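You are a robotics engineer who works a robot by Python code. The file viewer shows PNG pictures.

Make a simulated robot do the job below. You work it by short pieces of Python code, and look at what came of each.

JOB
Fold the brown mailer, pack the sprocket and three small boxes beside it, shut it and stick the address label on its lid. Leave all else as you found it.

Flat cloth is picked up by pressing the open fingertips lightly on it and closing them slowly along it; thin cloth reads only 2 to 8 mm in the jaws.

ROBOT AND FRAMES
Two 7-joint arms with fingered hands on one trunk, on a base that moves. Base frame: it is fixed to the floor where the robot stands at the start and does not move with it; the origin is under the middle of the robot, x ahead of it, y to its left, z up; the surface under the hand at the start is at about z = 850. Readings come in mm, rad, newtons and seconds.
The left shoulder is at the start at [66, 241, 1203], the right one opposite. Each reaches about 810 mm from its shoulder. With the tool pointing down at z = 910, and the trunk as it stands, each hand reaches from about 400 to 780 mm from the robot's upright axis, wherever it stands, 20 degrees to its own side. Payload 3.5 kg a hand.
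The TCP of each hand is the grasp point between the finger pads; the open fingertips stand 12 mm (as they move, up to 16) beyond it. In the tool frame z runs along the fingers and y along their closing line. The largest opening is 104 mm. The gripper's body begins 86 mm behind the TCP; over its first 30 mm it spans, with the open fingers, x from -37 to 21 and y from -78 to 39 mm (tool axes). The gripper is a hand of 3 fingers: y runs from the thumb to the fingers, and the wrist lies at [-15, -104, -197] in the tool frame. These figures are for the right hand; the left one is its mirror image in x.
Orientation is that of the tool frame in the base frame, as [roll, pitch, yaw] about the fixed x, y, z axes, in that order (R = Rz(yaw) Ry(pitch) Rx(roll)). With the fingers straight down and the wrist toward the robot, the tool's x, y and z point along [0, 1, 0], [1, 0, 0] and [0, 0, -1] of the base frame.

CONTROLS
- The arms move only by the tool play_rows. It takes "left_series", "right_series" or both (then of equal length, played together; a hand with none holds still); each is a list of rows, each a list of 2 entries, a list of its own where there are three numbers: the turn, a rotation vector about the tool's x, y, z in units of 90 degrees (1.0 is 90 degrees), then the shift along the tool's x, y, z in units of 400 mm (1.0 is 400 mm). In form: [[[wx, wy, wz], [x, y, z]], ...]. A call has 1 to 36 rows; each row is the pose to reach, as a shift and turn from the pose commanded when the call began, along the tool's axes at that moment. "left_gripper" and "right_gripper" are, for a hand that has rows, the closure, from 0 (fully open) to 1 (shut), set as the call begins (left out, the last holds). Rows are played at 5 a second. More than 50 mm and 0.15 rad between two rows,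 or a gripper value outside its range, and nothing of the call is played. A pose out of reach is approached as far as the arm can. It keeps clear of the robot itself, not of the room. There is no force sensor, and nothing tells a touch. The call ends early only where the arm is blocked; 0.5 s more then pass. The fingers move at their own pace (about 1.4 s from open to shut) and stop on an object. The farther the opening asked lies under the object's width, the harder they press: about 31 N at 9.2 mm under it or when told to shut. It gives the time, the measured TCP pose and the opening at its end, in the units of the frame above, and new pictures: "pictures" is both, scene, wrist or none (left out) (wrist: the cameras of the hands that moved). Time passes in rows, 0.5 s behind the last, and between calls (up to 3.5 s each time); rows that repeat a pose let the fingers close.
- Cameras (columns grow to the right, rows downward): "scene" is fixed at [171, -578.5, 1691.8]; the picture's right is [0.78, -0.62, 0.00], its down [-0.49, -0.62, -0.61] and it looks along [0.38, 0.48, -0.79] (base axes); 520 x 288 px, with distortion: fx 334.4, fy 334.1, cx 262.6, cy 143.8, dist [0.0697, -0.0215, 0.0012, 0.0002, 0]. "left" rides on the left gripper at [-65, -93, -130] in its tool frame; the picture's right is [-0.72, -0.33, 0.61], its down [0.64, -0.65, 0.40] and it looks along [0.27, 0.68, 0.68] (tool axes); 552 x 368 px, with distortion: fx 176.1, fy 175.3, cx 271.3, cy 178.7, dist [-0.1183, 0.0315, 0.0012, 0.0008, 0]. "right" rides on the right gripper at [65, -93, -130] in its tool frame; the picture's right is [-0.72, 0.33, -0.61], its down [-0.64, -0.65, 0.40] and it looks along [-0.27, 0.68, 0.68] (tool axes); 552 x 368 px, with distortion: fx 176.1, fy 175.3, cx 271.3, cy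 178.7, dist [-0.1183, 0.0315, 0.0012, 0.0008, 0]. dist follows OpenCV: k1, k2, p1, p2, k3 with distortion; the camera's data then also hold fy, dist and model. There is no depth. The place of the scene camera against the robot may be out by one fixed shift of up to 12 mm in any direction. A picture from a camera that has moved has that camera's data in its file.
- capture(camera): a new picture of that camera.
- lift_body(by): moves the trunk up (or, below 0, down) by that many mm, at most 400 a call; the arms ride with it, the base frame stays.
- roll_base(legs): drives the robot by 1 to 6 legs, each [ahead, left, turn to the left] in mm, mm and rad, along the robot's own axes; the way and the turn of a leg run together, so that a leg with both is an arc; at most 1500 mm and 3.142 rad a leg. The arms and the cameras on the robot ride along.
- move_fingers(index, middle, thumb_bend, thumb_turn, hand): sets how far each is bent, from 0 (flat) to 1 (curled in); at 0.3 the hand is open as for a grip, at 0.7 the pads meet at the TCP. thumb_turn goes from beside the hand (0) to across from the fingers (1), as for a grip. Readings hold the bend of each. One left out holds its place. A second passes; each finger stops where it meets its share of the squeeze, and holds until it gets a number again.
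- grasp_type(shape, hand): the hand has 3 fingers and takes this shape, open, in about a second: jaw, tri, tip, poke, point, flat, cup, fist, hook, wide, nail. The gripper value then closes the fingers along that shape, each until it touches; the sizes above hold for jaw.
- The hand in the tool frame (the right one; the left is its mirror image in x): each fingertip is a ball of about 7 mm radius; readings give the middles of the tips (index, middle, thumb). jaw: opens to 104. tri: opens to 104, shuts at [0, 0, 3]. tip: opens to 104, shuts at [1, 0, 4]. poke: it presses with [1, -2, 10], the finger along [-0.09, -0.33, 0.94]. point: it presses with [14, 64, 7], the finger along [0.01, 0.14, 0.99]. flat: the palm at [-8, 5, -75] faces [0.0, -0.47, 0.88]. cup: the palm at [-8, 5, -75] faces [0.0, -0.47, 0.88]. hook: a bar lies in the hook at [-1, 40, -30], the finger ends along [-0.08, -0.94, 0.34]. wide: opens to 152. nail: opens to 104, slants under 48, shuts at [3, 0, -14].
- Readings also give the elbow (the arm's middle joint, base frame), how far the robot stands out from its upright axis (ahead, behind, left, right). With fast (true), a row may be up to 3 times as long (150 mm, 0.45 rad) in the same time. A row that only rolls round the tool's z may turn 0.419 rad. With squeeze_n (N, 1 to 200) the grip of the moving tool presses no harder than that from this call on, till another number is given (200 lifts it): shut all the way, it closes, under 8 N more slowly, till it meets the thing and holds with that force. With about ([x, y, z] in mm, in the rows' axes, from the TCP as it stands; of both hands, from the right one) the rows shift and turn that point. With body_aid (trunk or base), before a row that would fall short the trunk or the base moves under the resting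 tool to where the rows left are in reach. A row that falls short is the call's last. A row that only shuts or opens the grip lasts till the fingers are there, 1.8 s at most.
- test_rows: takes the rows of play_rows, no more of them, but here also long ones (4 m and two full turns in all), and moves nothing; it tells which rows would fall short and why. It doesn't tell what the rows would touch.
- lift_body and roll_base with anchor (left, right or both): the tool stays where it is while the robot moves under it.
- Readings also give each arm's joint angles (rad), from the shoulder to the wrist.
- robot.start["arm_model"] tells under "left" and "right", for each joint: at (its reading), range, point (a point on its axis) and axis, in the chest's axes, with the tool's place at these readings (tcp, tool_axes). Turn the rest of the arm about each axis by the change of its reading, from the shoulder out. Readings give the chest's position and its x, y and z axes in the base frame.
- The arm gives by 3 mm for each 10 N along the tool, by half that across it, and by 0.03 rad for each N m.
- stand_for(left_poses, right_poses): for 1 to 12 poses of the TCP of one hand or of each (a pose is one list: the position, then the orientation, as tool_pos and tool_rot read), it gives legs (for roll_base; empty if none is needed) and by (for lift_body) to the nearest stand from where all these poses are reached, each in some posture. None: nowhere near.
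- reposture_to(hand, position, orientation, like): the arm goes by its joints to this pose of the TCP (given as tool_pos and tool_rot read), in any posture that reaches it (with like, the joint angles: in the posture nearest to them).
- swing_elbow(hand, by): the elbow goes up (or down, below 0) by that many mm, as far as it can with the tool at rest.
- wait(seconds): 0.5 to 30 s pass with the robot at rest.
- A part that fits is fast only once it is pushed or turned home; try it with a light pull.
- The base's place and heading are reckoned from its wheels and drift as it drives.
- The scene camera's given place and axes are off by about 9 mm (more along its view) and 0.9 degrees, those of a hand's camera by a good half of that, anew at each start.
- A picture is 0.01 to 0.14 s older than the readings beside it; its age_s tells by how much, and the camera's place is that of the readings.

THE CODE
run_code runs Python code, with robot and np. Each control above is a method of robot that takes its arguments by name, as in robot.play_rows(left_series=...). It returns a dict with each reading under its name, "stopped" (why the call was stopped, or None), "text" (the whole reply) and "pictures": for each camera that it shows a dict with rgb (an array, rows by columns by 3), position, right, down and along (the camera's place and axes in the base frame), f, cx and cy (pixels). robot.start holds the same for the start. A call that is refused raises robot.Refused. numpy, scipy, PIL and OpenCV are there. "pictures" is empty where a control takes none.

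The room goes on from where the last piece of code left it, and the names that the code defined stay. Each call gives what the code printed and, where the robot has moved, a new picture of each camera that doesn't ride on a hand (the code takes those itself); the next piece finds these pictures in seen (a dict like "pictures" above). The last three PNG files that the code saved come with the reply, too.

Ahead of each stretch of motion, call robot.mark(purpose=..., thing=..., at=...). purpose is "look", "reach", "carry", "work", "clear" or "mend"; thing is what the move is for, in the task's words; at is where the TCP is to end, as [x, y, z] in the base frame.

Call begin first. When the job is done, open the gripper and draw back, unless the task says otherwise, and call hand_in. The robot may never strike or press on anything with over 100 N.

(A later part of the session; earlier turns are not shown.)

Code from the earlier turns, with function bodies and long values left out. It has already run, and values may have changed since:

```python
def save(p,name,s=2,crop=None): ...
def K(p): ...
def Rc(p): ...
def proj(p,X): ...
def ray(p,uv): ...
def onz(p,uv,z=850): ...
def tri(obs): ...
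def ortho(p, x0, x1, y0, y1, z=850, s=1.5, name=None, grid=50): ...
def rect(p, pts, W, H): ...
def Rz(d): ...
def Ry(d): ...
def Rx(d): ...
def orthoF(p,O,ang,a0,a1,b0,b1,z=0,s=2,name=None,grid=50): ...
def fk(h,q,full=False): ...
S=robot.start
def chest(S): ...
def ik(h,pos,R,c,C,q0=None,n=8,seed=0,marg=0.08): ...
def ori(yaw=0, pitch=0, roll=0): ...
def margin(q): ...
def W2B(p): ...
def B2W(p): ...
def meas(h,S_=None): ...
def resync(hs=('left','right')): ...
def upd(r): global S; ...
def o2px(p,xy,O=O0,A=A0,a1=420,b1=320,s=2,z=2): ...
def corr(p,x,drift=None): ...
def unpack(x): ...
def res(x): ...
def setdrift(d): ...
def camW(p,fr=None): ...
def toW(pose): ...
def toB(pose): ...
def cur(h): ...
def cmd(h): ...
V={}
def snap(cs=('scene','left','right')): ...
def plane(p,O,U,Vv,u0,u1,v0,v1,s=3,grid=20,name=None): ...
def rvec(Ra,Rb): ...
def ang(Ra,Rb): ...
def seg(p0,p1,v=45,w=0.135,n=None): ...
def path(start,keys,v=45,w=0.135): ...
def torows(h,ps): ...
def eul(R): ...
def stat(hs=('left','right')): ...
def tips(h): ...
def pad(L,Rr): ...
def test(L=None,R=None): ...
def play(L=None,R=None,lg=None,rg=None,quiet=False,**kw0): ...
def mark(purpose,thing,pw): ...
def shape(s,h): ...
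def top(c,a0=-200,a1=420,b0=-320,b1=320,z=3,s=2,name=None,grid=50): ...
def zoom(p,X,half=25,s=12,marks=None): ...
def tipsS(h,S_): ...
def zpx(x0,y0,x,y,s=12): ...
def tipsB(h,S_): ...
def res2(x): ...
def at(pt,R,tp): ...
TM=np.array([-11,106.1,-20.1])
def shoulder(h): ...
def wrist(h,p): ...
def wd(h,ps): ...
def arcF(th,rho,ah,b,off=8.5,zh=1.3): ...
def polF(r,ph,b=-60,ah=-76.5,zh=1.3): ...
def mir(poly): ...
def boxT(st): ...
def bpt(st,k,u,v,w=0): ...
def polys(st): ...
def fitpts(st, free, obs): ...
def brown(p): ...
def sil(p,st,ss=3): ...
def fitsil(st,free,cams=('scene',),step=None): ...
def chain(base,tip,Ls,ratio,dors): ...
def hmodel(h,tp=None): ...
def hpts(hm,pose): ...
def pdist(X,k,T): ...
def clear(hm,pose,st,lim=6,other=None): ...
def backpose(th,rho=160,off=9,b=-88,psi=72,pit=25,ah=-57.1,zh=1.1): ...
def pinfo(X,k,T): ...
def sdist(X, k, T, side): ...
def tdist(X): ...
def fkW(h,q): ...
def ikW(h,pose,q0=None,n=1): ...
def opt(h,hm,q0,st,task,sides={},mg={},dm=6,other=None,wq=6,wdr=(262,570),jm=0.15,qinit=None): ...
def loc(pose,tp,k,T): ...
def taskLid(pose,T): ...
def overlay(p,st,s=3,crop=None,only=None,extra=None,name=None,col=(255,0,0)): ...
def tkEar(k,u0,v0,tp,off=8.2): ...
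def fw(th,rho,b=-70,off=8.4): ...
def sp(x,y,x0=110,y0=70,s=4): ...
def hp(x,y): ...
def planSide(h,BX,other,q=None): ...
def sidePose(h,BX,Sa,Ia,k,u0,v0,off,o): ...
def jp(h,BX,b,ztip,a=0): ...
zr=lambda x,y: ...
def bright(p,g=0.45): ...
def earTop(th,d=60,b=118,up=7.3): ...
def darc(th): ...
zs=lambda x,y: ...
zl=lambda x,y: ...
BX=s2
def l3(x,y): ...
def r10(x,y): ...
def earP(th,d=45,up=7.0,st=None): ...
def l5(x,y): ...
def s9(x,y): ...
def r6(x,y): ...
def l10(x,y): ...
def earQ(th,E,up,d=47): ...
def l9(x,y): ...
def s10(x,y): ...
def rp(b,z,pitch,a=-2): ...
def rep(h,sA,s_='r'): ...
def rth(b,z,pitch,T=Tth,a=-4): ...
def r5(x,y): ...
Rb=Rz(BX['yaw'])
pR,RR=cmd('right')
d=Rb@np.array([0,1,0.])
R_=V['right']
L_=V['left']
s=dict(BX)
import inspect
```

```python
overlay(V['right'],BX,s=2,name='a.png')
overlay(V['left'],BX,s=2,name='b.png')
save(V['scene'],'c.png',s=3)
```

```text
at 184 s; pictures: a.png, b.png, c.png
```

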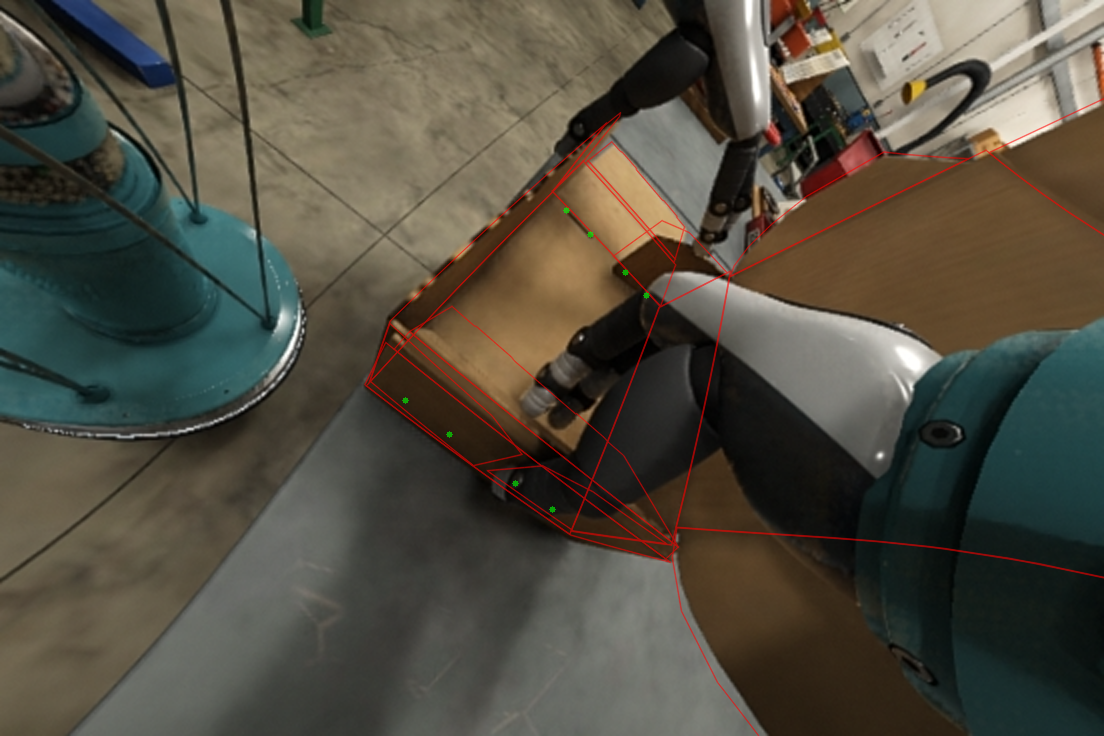

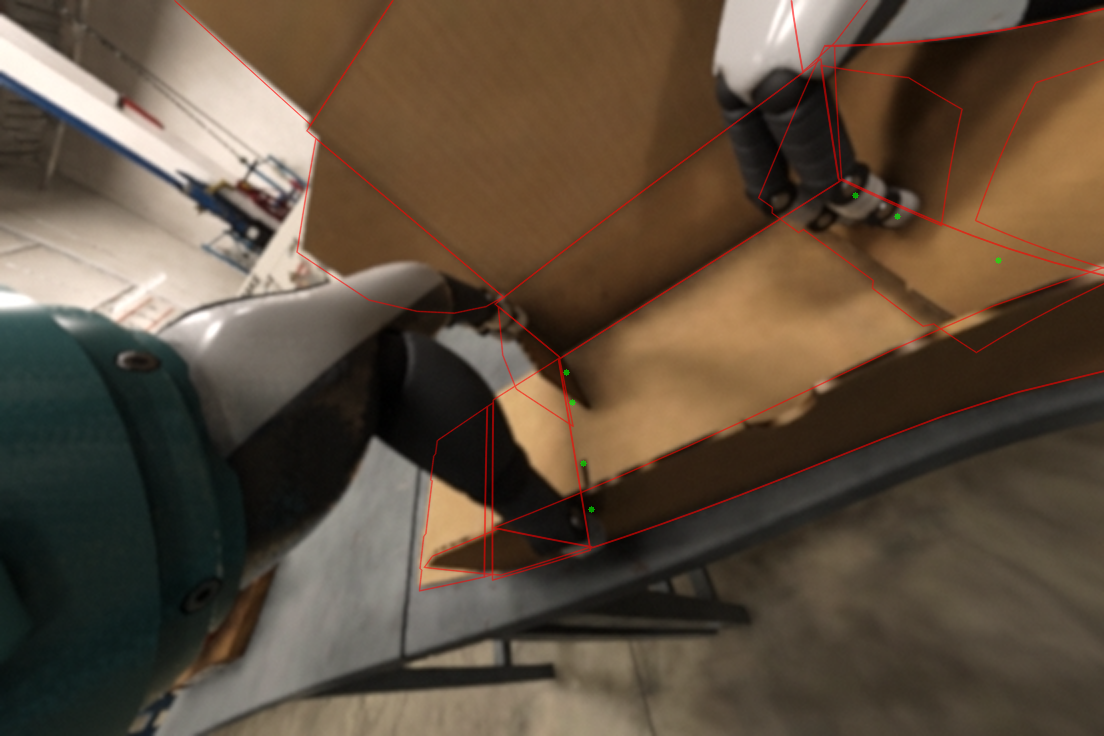

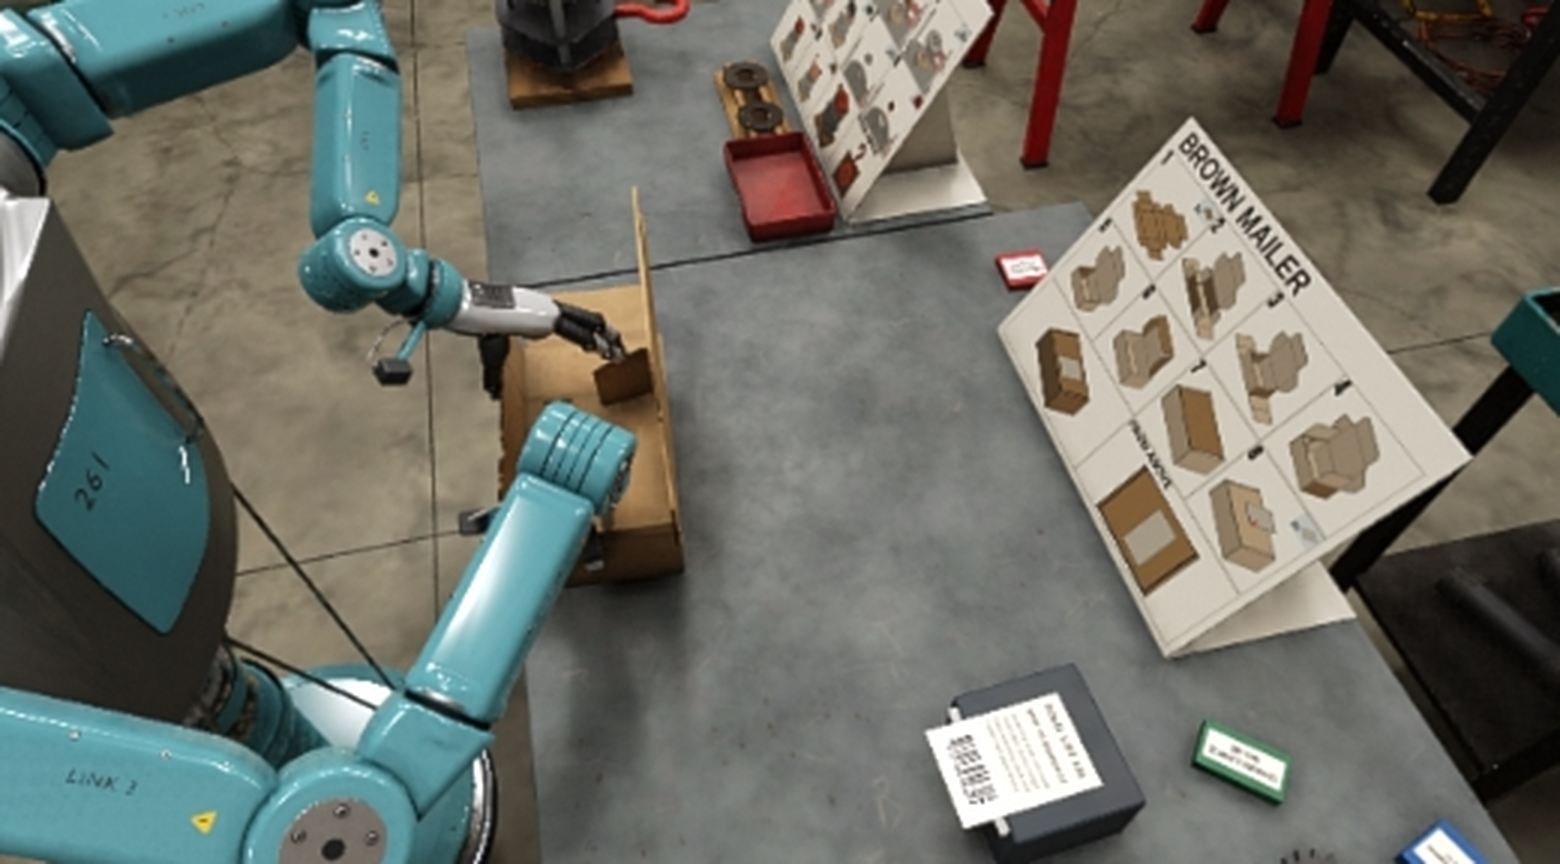

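```python
save(bright(V['left'],0.6),'a.png',s=6,crop=(330,20,552,200))
save(bright(V['right'],0.6),'b.png',s=6,crop=(170,130,370,290))
overlay(bright(V['left'],0.6),BX,s=6,crop=(330,20,552,200),name='c.png')
rep('right',BX,'r')
```

```text
[array([ -9.8, -86.5,  45.4]), array([  -9.8, -253.9,    4.8]), array([  -9.8, -161.2,   34.5])]
[array([ 10.4, -79. ,  41.2]), array([  10.4, -262.1,    2.4]), array([  10.4, -156.5,   41.6])]
[array([  -2.1, -128.1,   53.8]), array([  -2.1, -218.9,   28.9]), array([  -2.1, -172.3,   -6.5])]
[[0.0, -123.2, 78.8], [0.0, -117.0, 83.9], [0.0, -64.8, 30.0]]
at 184 s; pictures: a.png, b.png, c.png
```

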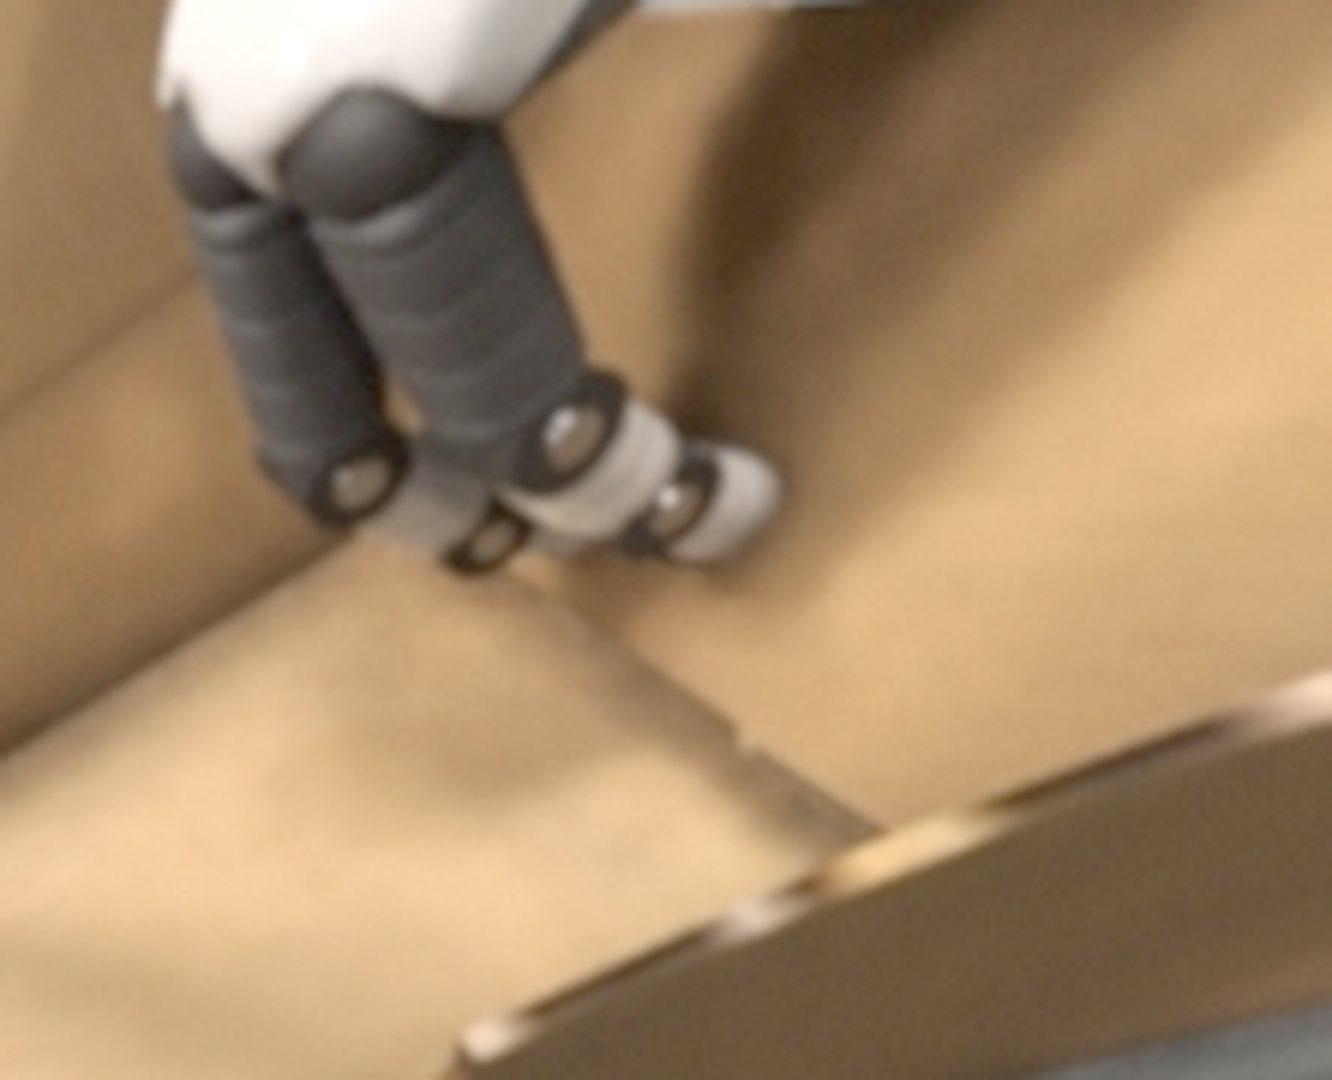

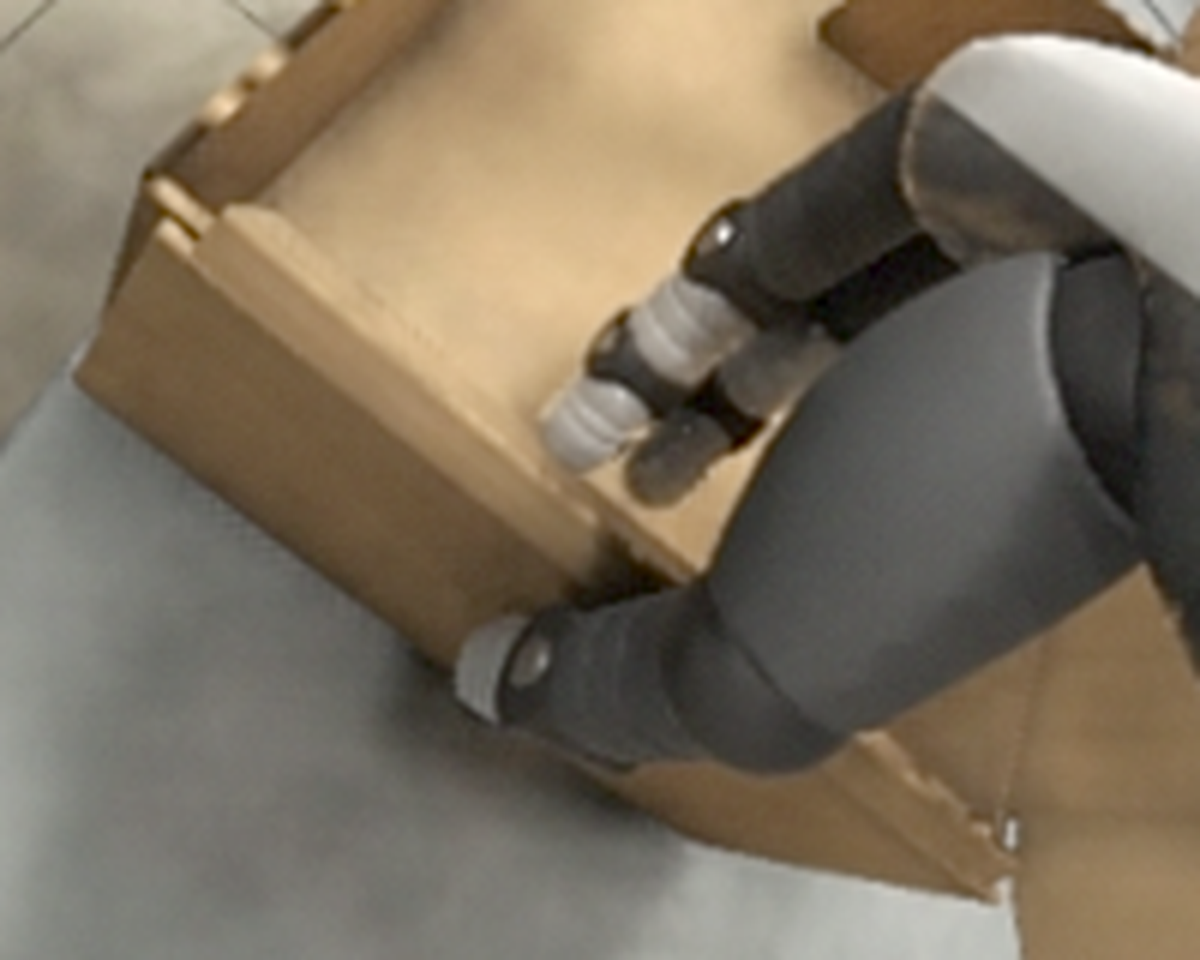

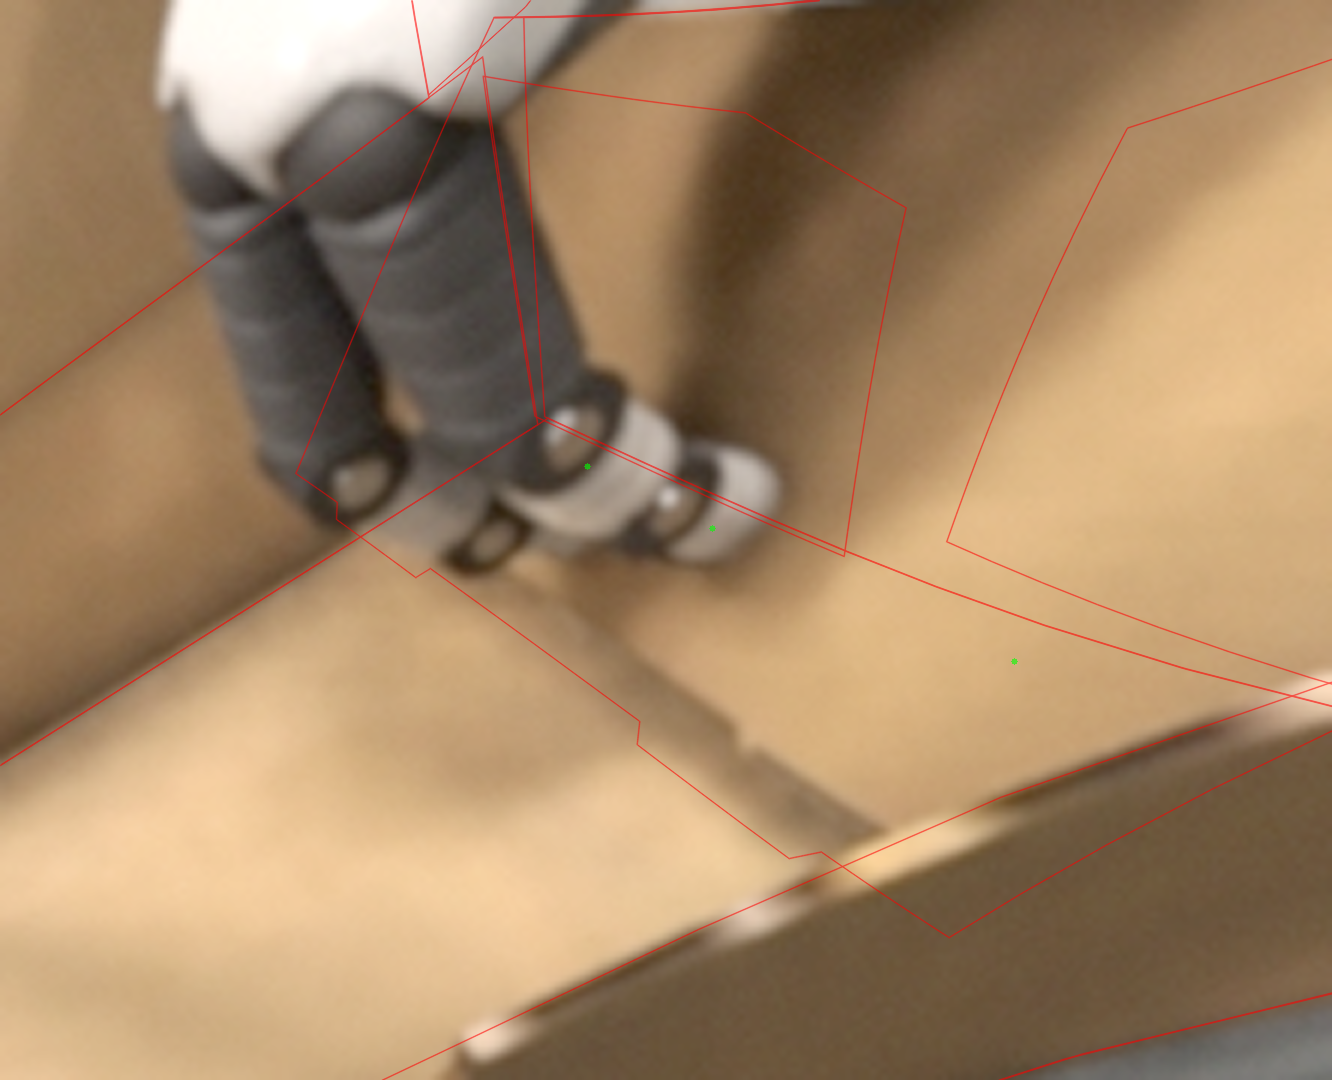

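```python
mark('work','brown mailer',cur('right')[0])
r=robot.move_fingers(index=0.82,middle=0.82,hand='right')
upd(r)
print(r['stopped']); print(r['text'][:1500])
snap(); stat(); rep('right',BX,'r')
save(bright(V['left'],0.6),'a.png',s=6,crop=(330,20,552,200))
save(bright(V['right'],0.6),'b.png',s=6,crop=(170,130,370,290))
```

```text
None
clock: 184.9
left_tool_pos: [401.5, 102.1, 918.7]
left_tool_rot: [3.0, 0.013, 1.28]
left_opening: 111.6
left_shape: fingers
left_bend: [0.2, 0.2, 0.33, 1.0]
left_fingertips: [[-8.0, 73.3, -3.6], [3.7, 76.0, 0.3], [6.1, -53.1, 2.2]]
left_joint angles: [1.747, 0.602, -2.044, 2.267, 0.55, -1.489, 2.025]
left_elbow: [395.2, 389.3, 1202.7]
right_tool_pos: [346.1, -74.9, 902.0]
right_tool_rot: [-2.978, -0.001, 2.658]
right_opening: 15.7
right_shape: fingers
right_bend: [0.73, 0.75, 0.55, 1.0]
right_fingertips: [[5.0, -1.5, -0.2], [-10.3, -3.8, -5.0], [0.2, -31.9, 4.1]]
right_joint angles: [1.07, 0.374, -0.967, 1.583, 1.225, -1.457, -0.555]
right_elbow: [78.2, -257.0, 1047.5]
trunk travel left (down, up): [-300.0, 454.0]
robot x, y, heading: [-68.8, 172.4, -0.428]
stands out: [539.0, 240.0, 461.0, 403.0]
chest position: [-27.2, 151.8, 1207.3]
chest axes: [[0.9029, -0.4111, -0.1255], [0.4144, 0.9101, 0.0], [0.1142, -0.052, 0.9921]]
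left at [-108.6  134.4   68.7] [ 7.   8.1 -0.7] dev [ 3.3 -1.   7.4] 2.2deg open 111.6 q [ 1.75  0.6  -2.04  2.27  0.55 -1.49  2.02]
   tips [[-36.1, 135.5, 82.7], [-34.3, 147.5, 79.1], [-161.2, 134.0, 59.0]] tool [[-8.0, 73.3, -3.6], [3.7, 76.0, 0.3], [6.1, -53.1, 2.2]]
right at [-88.2 -49.9  52. ] [86.  -9.4  0.1] dev [-2.5 -1.3 -5.4] 1.4deg open 15.7 q [ 1.07  0.37 -0.97  1.58  1.23 -1.46 -0.56]
   tips [[-93.3, -51.0, 52.4], [-78.1, -53.6, 57.5], [-90.7, -82.0, 53.2]] tool [[5.0, -1.5, -0.2], [-10.3, -3.8, -5.0], [0.2, -31.9, 4.1]]
[array([ -7.5, -96.7,  51.3]), array([  -7.5, -242.5,    8. ]), array([  -7.5, -167.8,   24.7])]
[array([  7.8, -98. ,  56.4]), array([   7.8, -237.9,    5.5]), array([   7.8, -173. ,   23.7])]
[array([  -2.5, -127.3,   52.1]), array([  -2.5, -220.7,   29.5]), array([  -2.5, -170.6,   -5.9])]
[[0.0, -123.2, 78.8], [0.0, -117.0, 83.9], [0.0, -64.8, 30.0]]
at 185 s; pictures: scene, a.png, b.png
```

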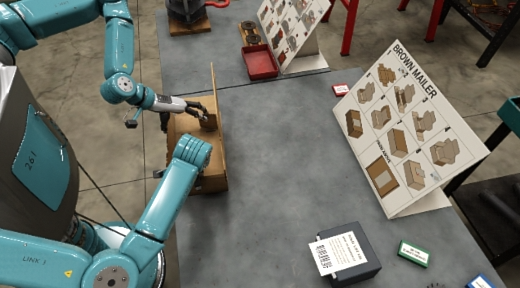

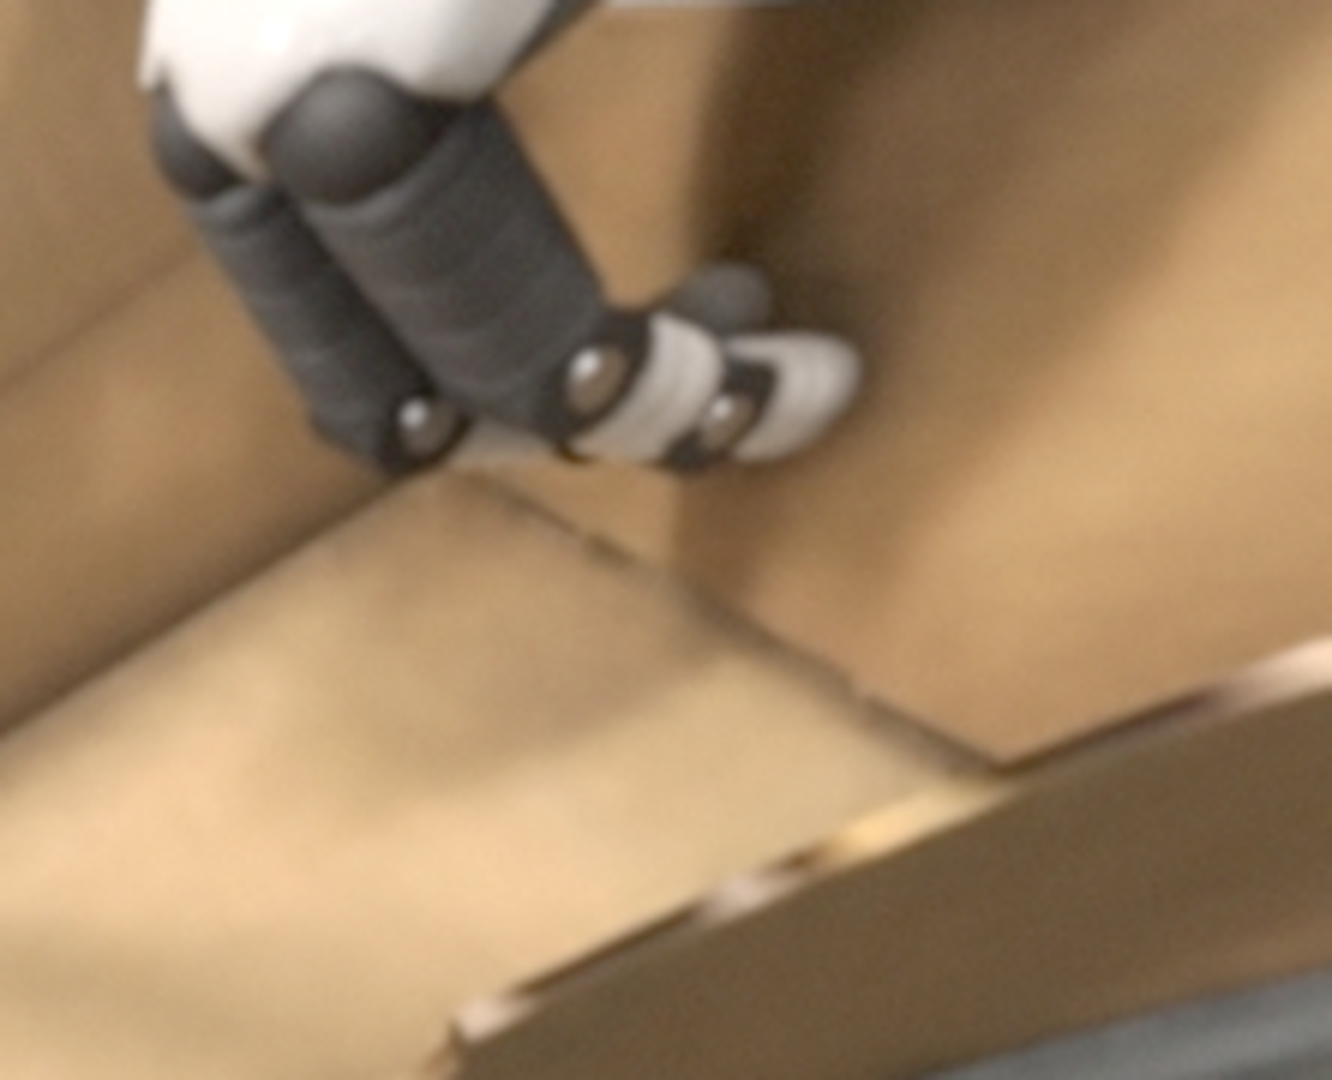

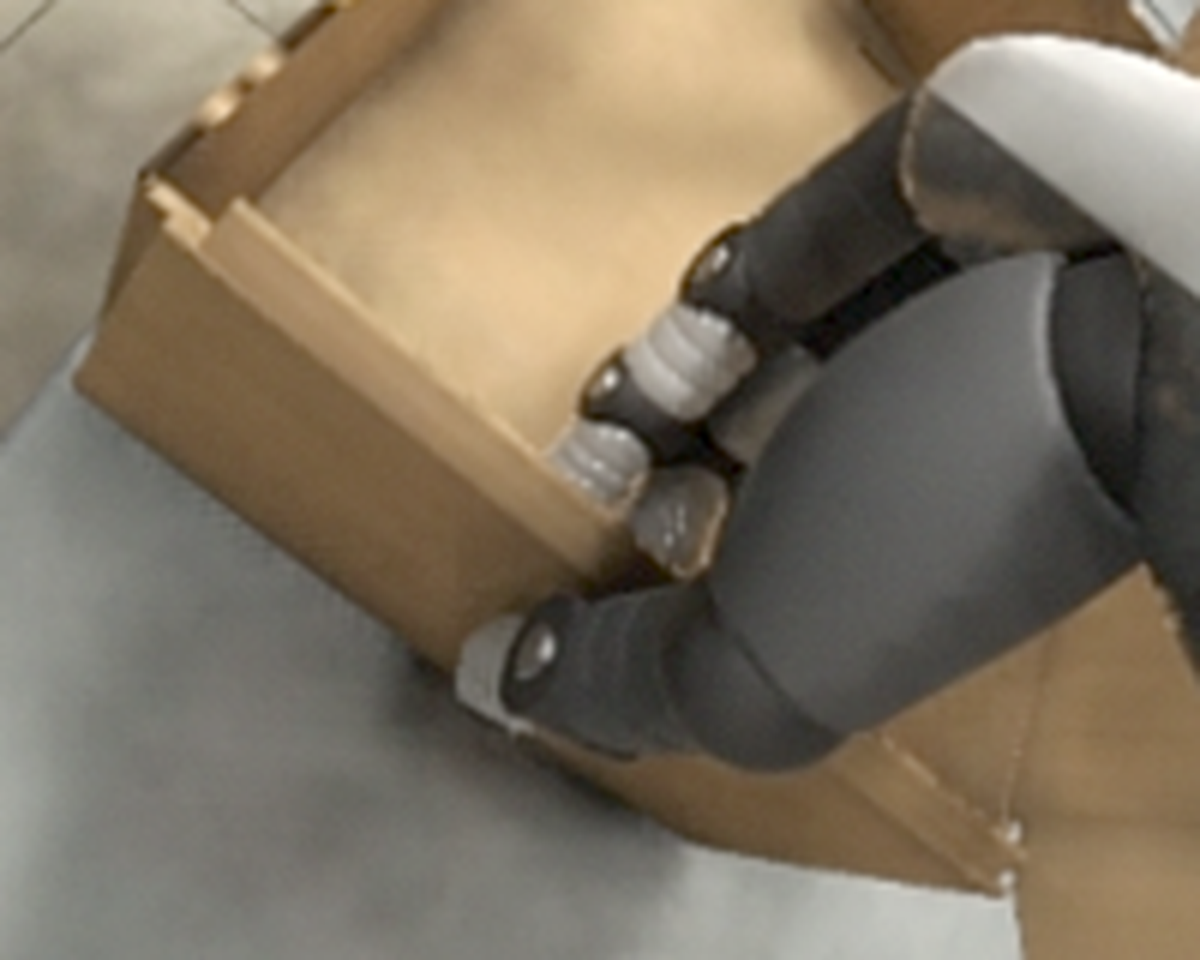

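```python
st=dict(BX); st.update(Sr=87,Pr=85,Ir=79)
overlay(bright(V['left'],0.6),st,s=6,crop=(330,20,552,200),name='c.png')
overlay(bright(V['right'],0.6),st,s=6,crop=(170,130,370,290),name='b.png')
print(tips('right'))
print(cur('right'),cmd('right'))
```

```text
[[-93.28944432 -50.99851794  52.44662539]
 [-78.1262412  -53.55512386  57.54182288]
 [-90.65188651 -81.95393961  53.15029999]]
(array([-88.20073682, -49.90509135,  52.        ]), array([[-0.99754024,  0.06899075, -0.01239919],
       [ 0.07008897,  0.98423353, -0.16239426],
       [ 0.001     , -0.16286386, -0.98664805]])) (array([-85.68140254, -48.55864114,  57.38879791]), array([[-0.99756405,  0.06907761, -0.00970822],
       [ 0.06975647,  0.98785583, -0.13883408],
       [ 0.        , -0.1391731 , -0.99026807]]))
at 185 s; pictures: c.png, b.png
```

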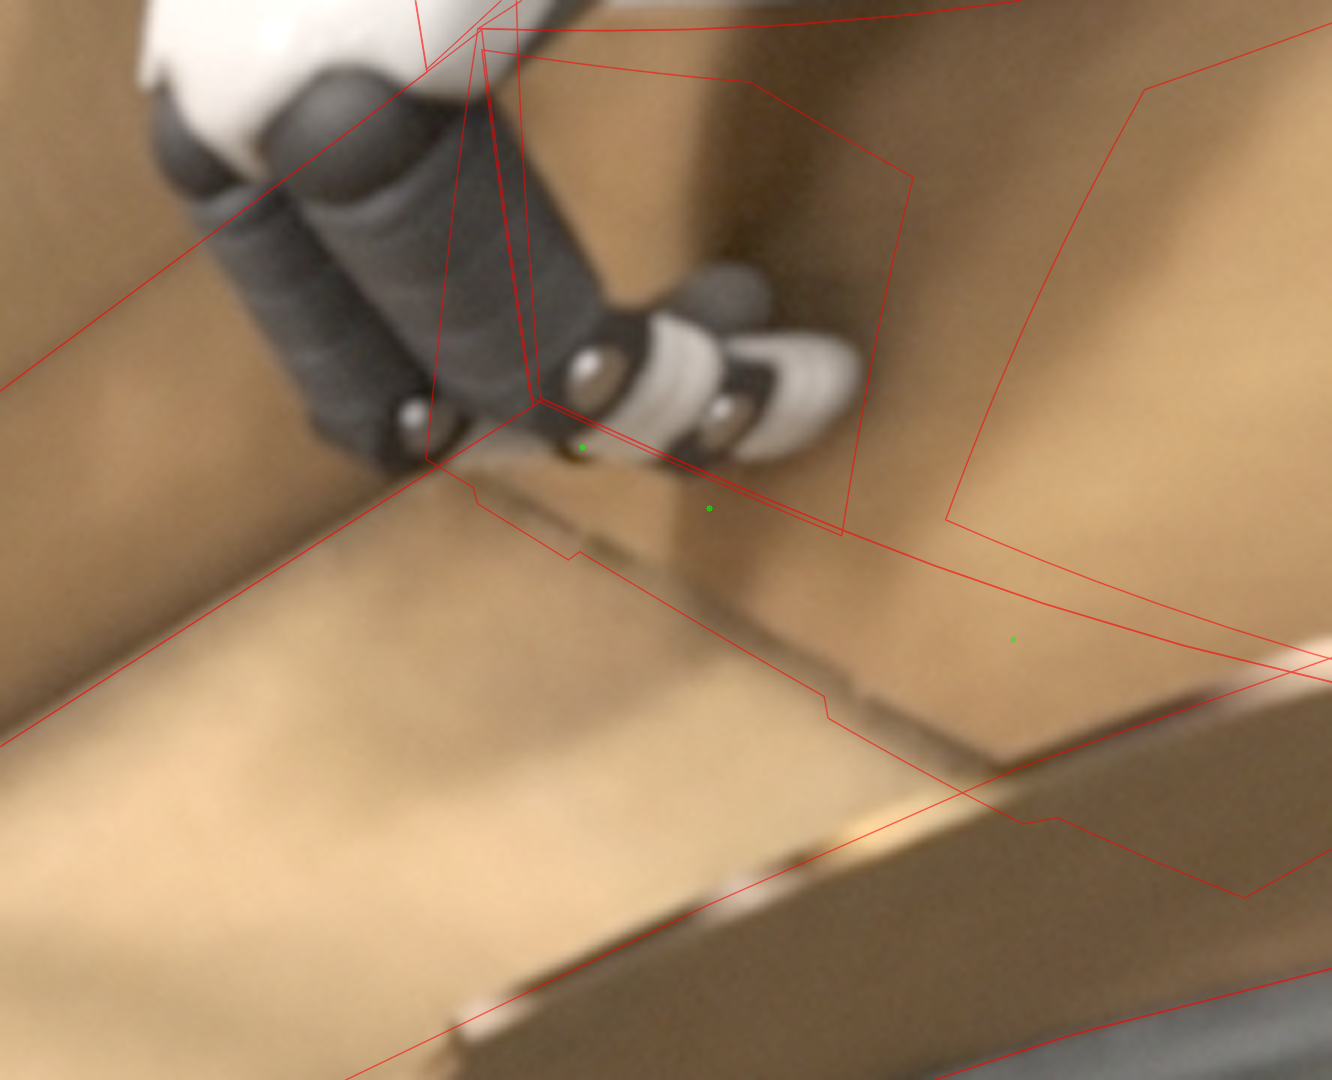

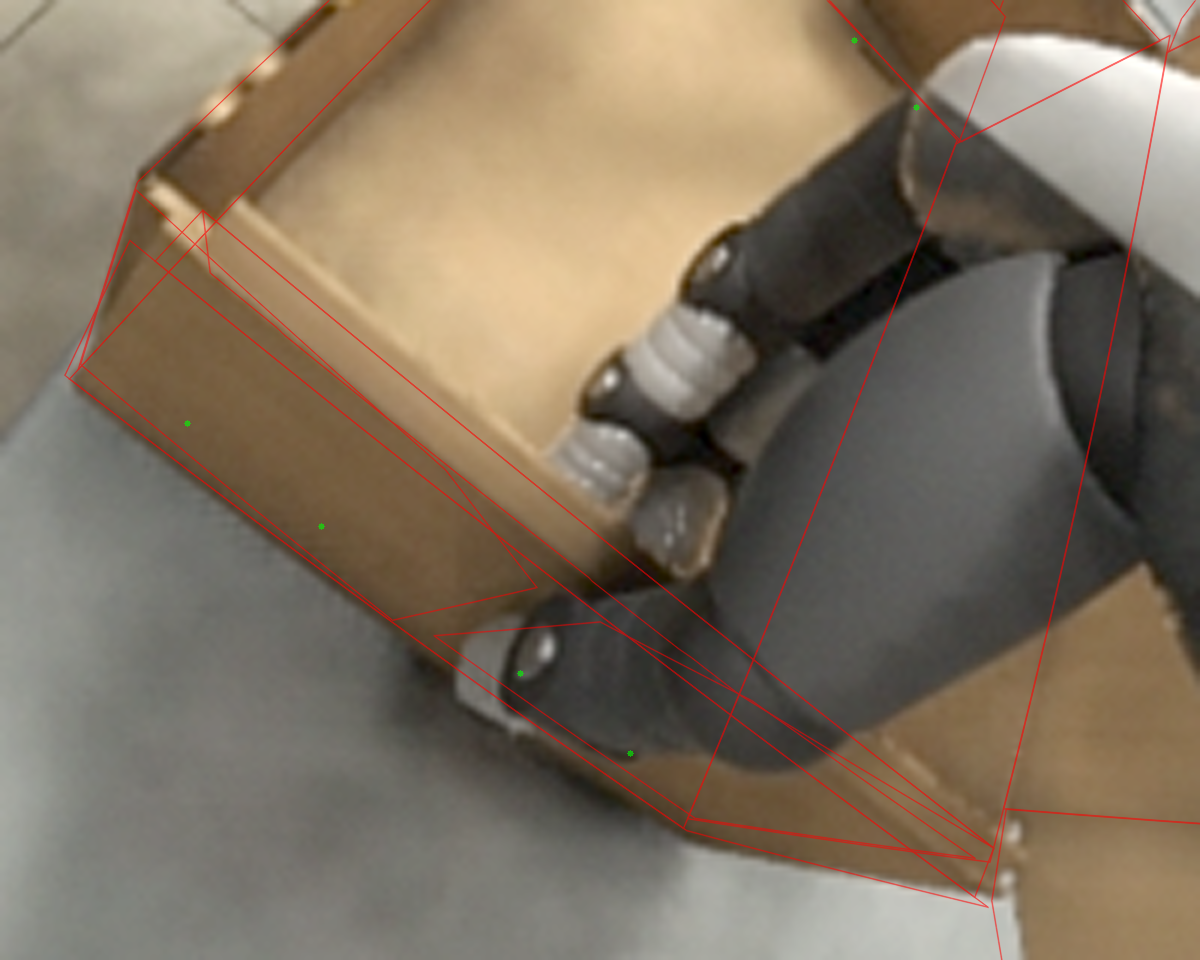

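```python
st=dict(BX); st.update(Sr=87.5,Pr=60,Ir=108)
overlay(bright(V['left'],0.6),st,s=6,crop=(330,20,552,200),name='c.png')
overlay(bright(V['right'],0.6),st,s=6,crop=(170,130,370,290),name='b.png')
hm=hmodel('right')
p,R=cur('right')
for dz in (0,-12,-20,-26):
    print(dz,clear(hm,(p+np.array([0,0,dz]),R),st,lim=8))
```

```text
0 {'thb-EFr': 2, 'thbTip-EFr': 1, 'thb-EBr': 6, 'thbTip-EBr': 5, 'thb-Sr': -2, 'thbTip-Sr': -2, 'thb-Pr': -2, 'idx-Ir': 5, 'idxTip-Ir': 1, 'mid-Ir': 5, 'midTip-Ir': 1, 'thb-Ir': 3}
-12 {'thb-EFr': 1, 'thbTip-EFr': 1, 'thb-EBr': 6, 'thbTip-EBr': 5, 'thb-Sr': -7, 'thbTip-Sr': -1, 'thb-Pr': -7, 'idx-Ir': 2, 'idxTip-Ir': -2, 'mid-Ir': 2, 'midTip-Ir': -2, 'thb-Ir': -2}
-20 {'thb-EFr': -2, 'thbTip-EFr': 0, 'thb-EBr': 5, 'thbTip-EBr': 5, 'thb-Sr': -9, 'thbTip-Sr': -1, 'thb-Pr': -9, 'idx-Ir': 0, 'idxTip-Ir': -4, 'mid-Ir': 0, 'midTip-Ir': -4, 'thb-Ir': -4}
-26 {'thb-EFr': -4, 'thbTip-EFr': 0, 'thb-EBr': 4, 'thbTip-EBr': 5, 'thb-Sr': -10, 'thbTip-Sr': 0, 'thb-Pr': -9, 'idx-Ir': -1, 'idxTip-Ir': -5, 'mid-Ir': -1, 'midTip-Ir': -5, 'thb-Ir': -8}
at 185 s; pictures: c.png, b.png
```

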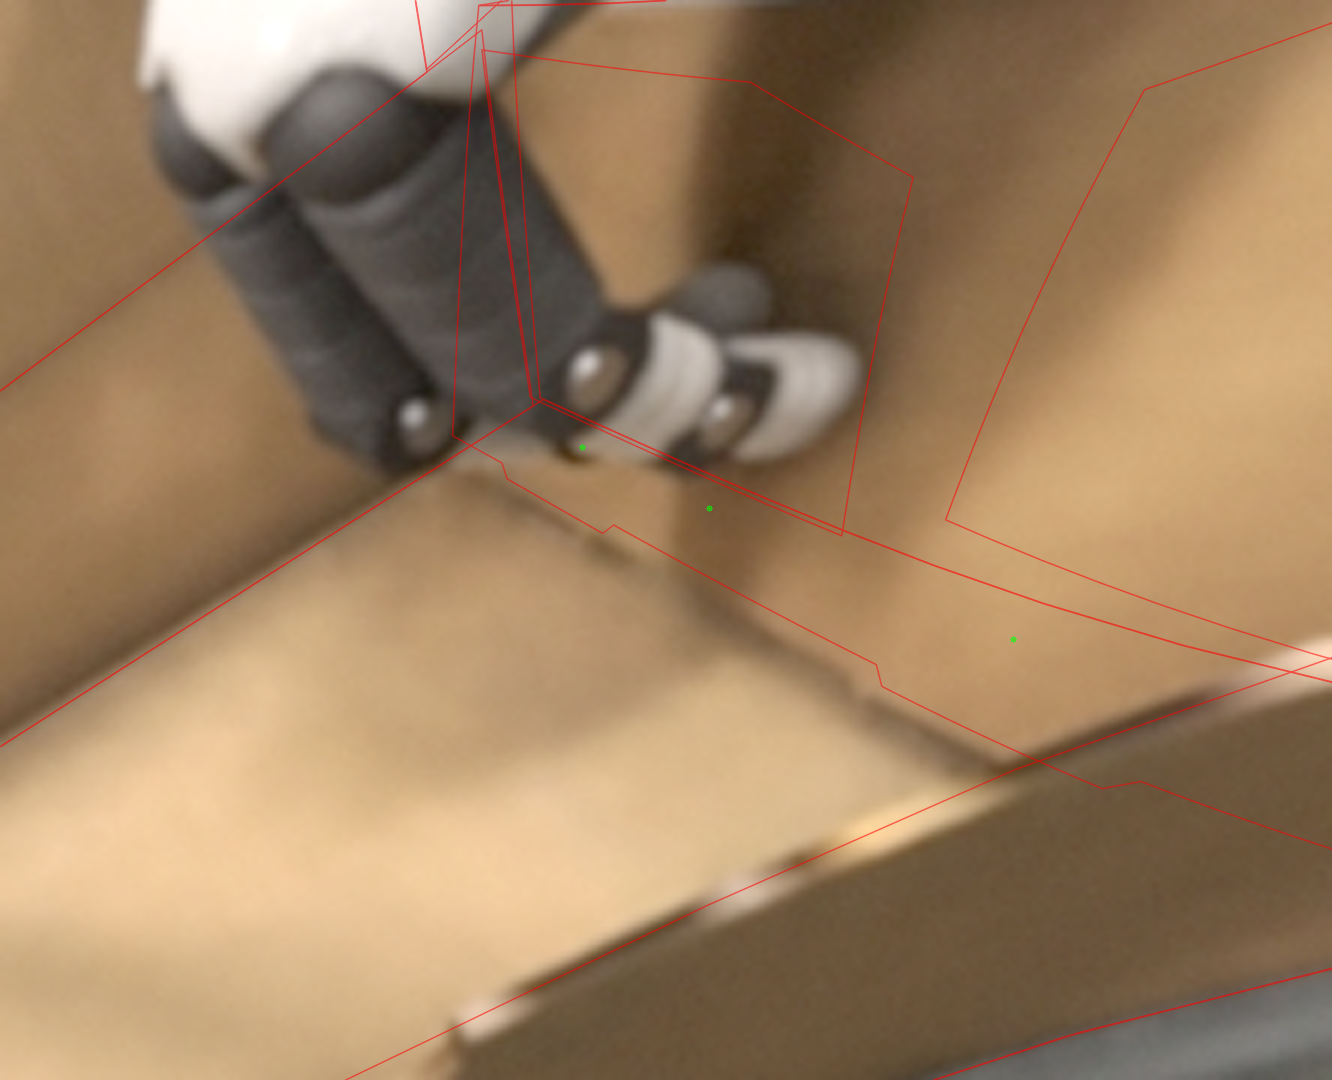

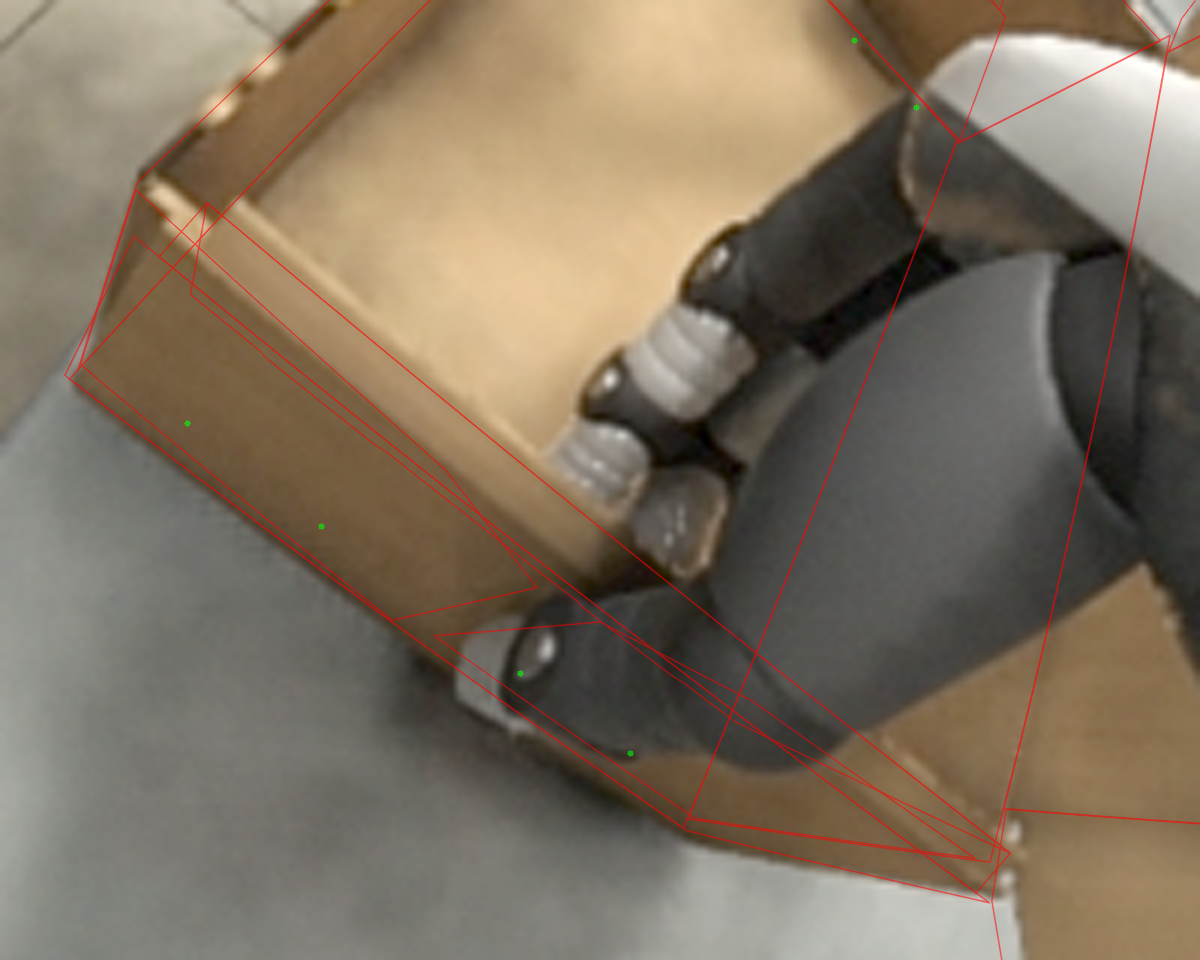

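```python
st=dict(BX); st.update(Sr=87.5,Pr=70,Ir=97)
p,R=cur('right'); Tt=np.array([0.2,-31.9,4.1]); th=p+R@Tt
for dz,pit in ((0,-9.4),(-12,-4),(-16,-2),(-20,0),(-24,2),(-24,5)):
    R2=ori(86,pit); p2=th+np.array([0,0,dz])-R2@Tt
    c=clear(hm,(p2,R2),st,lim=4)
    print(dz,pit,p2.round(1),{k:v for k,v in c.items() if k[-2:] in('Sr','Pr','Ir') or k[-1] in 'LBF'},[(p2+R2@np.array(t)).round(0) for t in ([5,-1.5,-.2],[-10.3,-3.8,-5])])
print(TM if 'TM' in globals() and not callable(TM) else '')
```

```text
0 -9.4 [-88.2 -49.9  52. ] {'thb-Sr': -2, 'thbTip-Sr': -2, 'thb-Pr': -2, 'idxTip-Ir': 0, 'midTip-Ir': 1, 'thb-Ir': 4} [array([-93., -51.,  52.]), array([-78., -54.,  58.])]
-12 -4 [-88.2 -49.9  43. ] {'thb-Sr': -3, 'thbTip-Sr': -1, 'thb-Pr': -3, 'idx-Ir': 2, 'idxTip-Ir': -2, 'mid-Ir': 1, 'midTip-Ir': -2, 'thb-Ir': 3} [array([-93., -51.,  43.]), array([-78., -54.,  48.])]
-16 -2 [-88.2 -50.   40.1] {'thb-Sr': -2, 'thbTip-Sr': -1, 'thb-Pr': -2, 'idx-Ir': 1, 'idxTip-Ir': -3, 'mid-Ir': 0, 'midTip-Ir': -4, 'thb-Ir': 4} [array([-93., -51.,  40.]), array([-78., -54.,  45.])]
-20 0 [-88.2 -50.1  37.3] {'thb-Sr': -2, 'thbTip-Sr': -1, 'thb-Pr': -2, 'idx-Ir': 0, 'idxTip-Ir': -4, 'mid-Ir': -1, 'midTip-Ir': -5} [array([-93., -51.,  37.]), array([-78., -55.,  42.])]
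-24 2 [-88.2 -50.3  34.4] {'thb-Sr': -1, 'thbTip-Sr': -1, 'thb-Pr': -1, 'idx-Ir': -1, 'idxTip-Ir': -5, 'mid-Ir': -2, 'midTip-Ir': -6} [array([-93., -51.,  35.]), array([-78., -55.,  39.])]
-24 5 [-88.3 -50.6  36. ] {'thb-Sr': 1, 'thbTip-Sr': -1, 'thb-Pr': 2, 'idx-Ir': -1, 'idxTip-Ir': -5, 'mid-Ir': -2, 'midTip-Ir': -6} [array([-93., -52.,  36.]), array([-78., -56.,  41.])]
[-11.  106.1 -20.1]
at 185 s; pictures: none, as the robot has not moved
```

```python
pc,Rc=cmd('right'); thc=pc+Rc@Tt
R2=ori(86,4); p2=thc+np.array([0,0,-22])-R2@Tt
print(p2)
rows=path((pc,Rc),[(p2,R2)],v=6,w=0.06)
print(len(rows))
mark('work','brown mailer',p2)
play(R=rows,squeeze_n=12)
snap(); stat(); rep('right',BX,'r')
save(bright(V['left'],0.6),'a.png',s=6,crop=(330,20,552,200))
save(bright(V['right'],0.6),'b.png',s=5,crop=(130,90,400,310))
```

```text
[-85.72492147 -49.18099088  42.08356487]
4
right at [-87.1 -52.5  38.2] [86.   2.2 -0.2] dev [-1.4 -3.3 -3.9] 1.9deg open 15.3 q [ 0.96  0.46 -0.89  1.6   1.34 -1.29 -0.7 ]
   tips [[-92.2, -53.6, 38.3], [-78.0, -58.0, 43.5], [-90.2, -84.1, 33.8]] tool [[5.0, -1.5, -0.2], [-9.5, -4.7, -5.5], [0.9, -31.9, 3.2]]
Traceback (most recent call last):
  File "code135", line 8, in <module>
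    snap(); stat(); rep('right',BX,'r')
    ~~~~^^
  File "code10", line 19, in snap
    P[c]=p; V[c]=camW(p)
                 ~~~~^^^
  File "code10", line 7, in camW
    q=corr(p,CAL[p['cam']]); fr=fr or FR
  File "code9", line 27, in corr
    q=dict(p); R=Rc(p); R2=Rot.from_rotvec(np.radians(x[3:6])).as_matrix()@R; pos=p['position']+R.T@x[:3]
                 ~~^^^
TypeError: 'numpy.ndarray' object is not callable
at 187 s; pictures: scene
```

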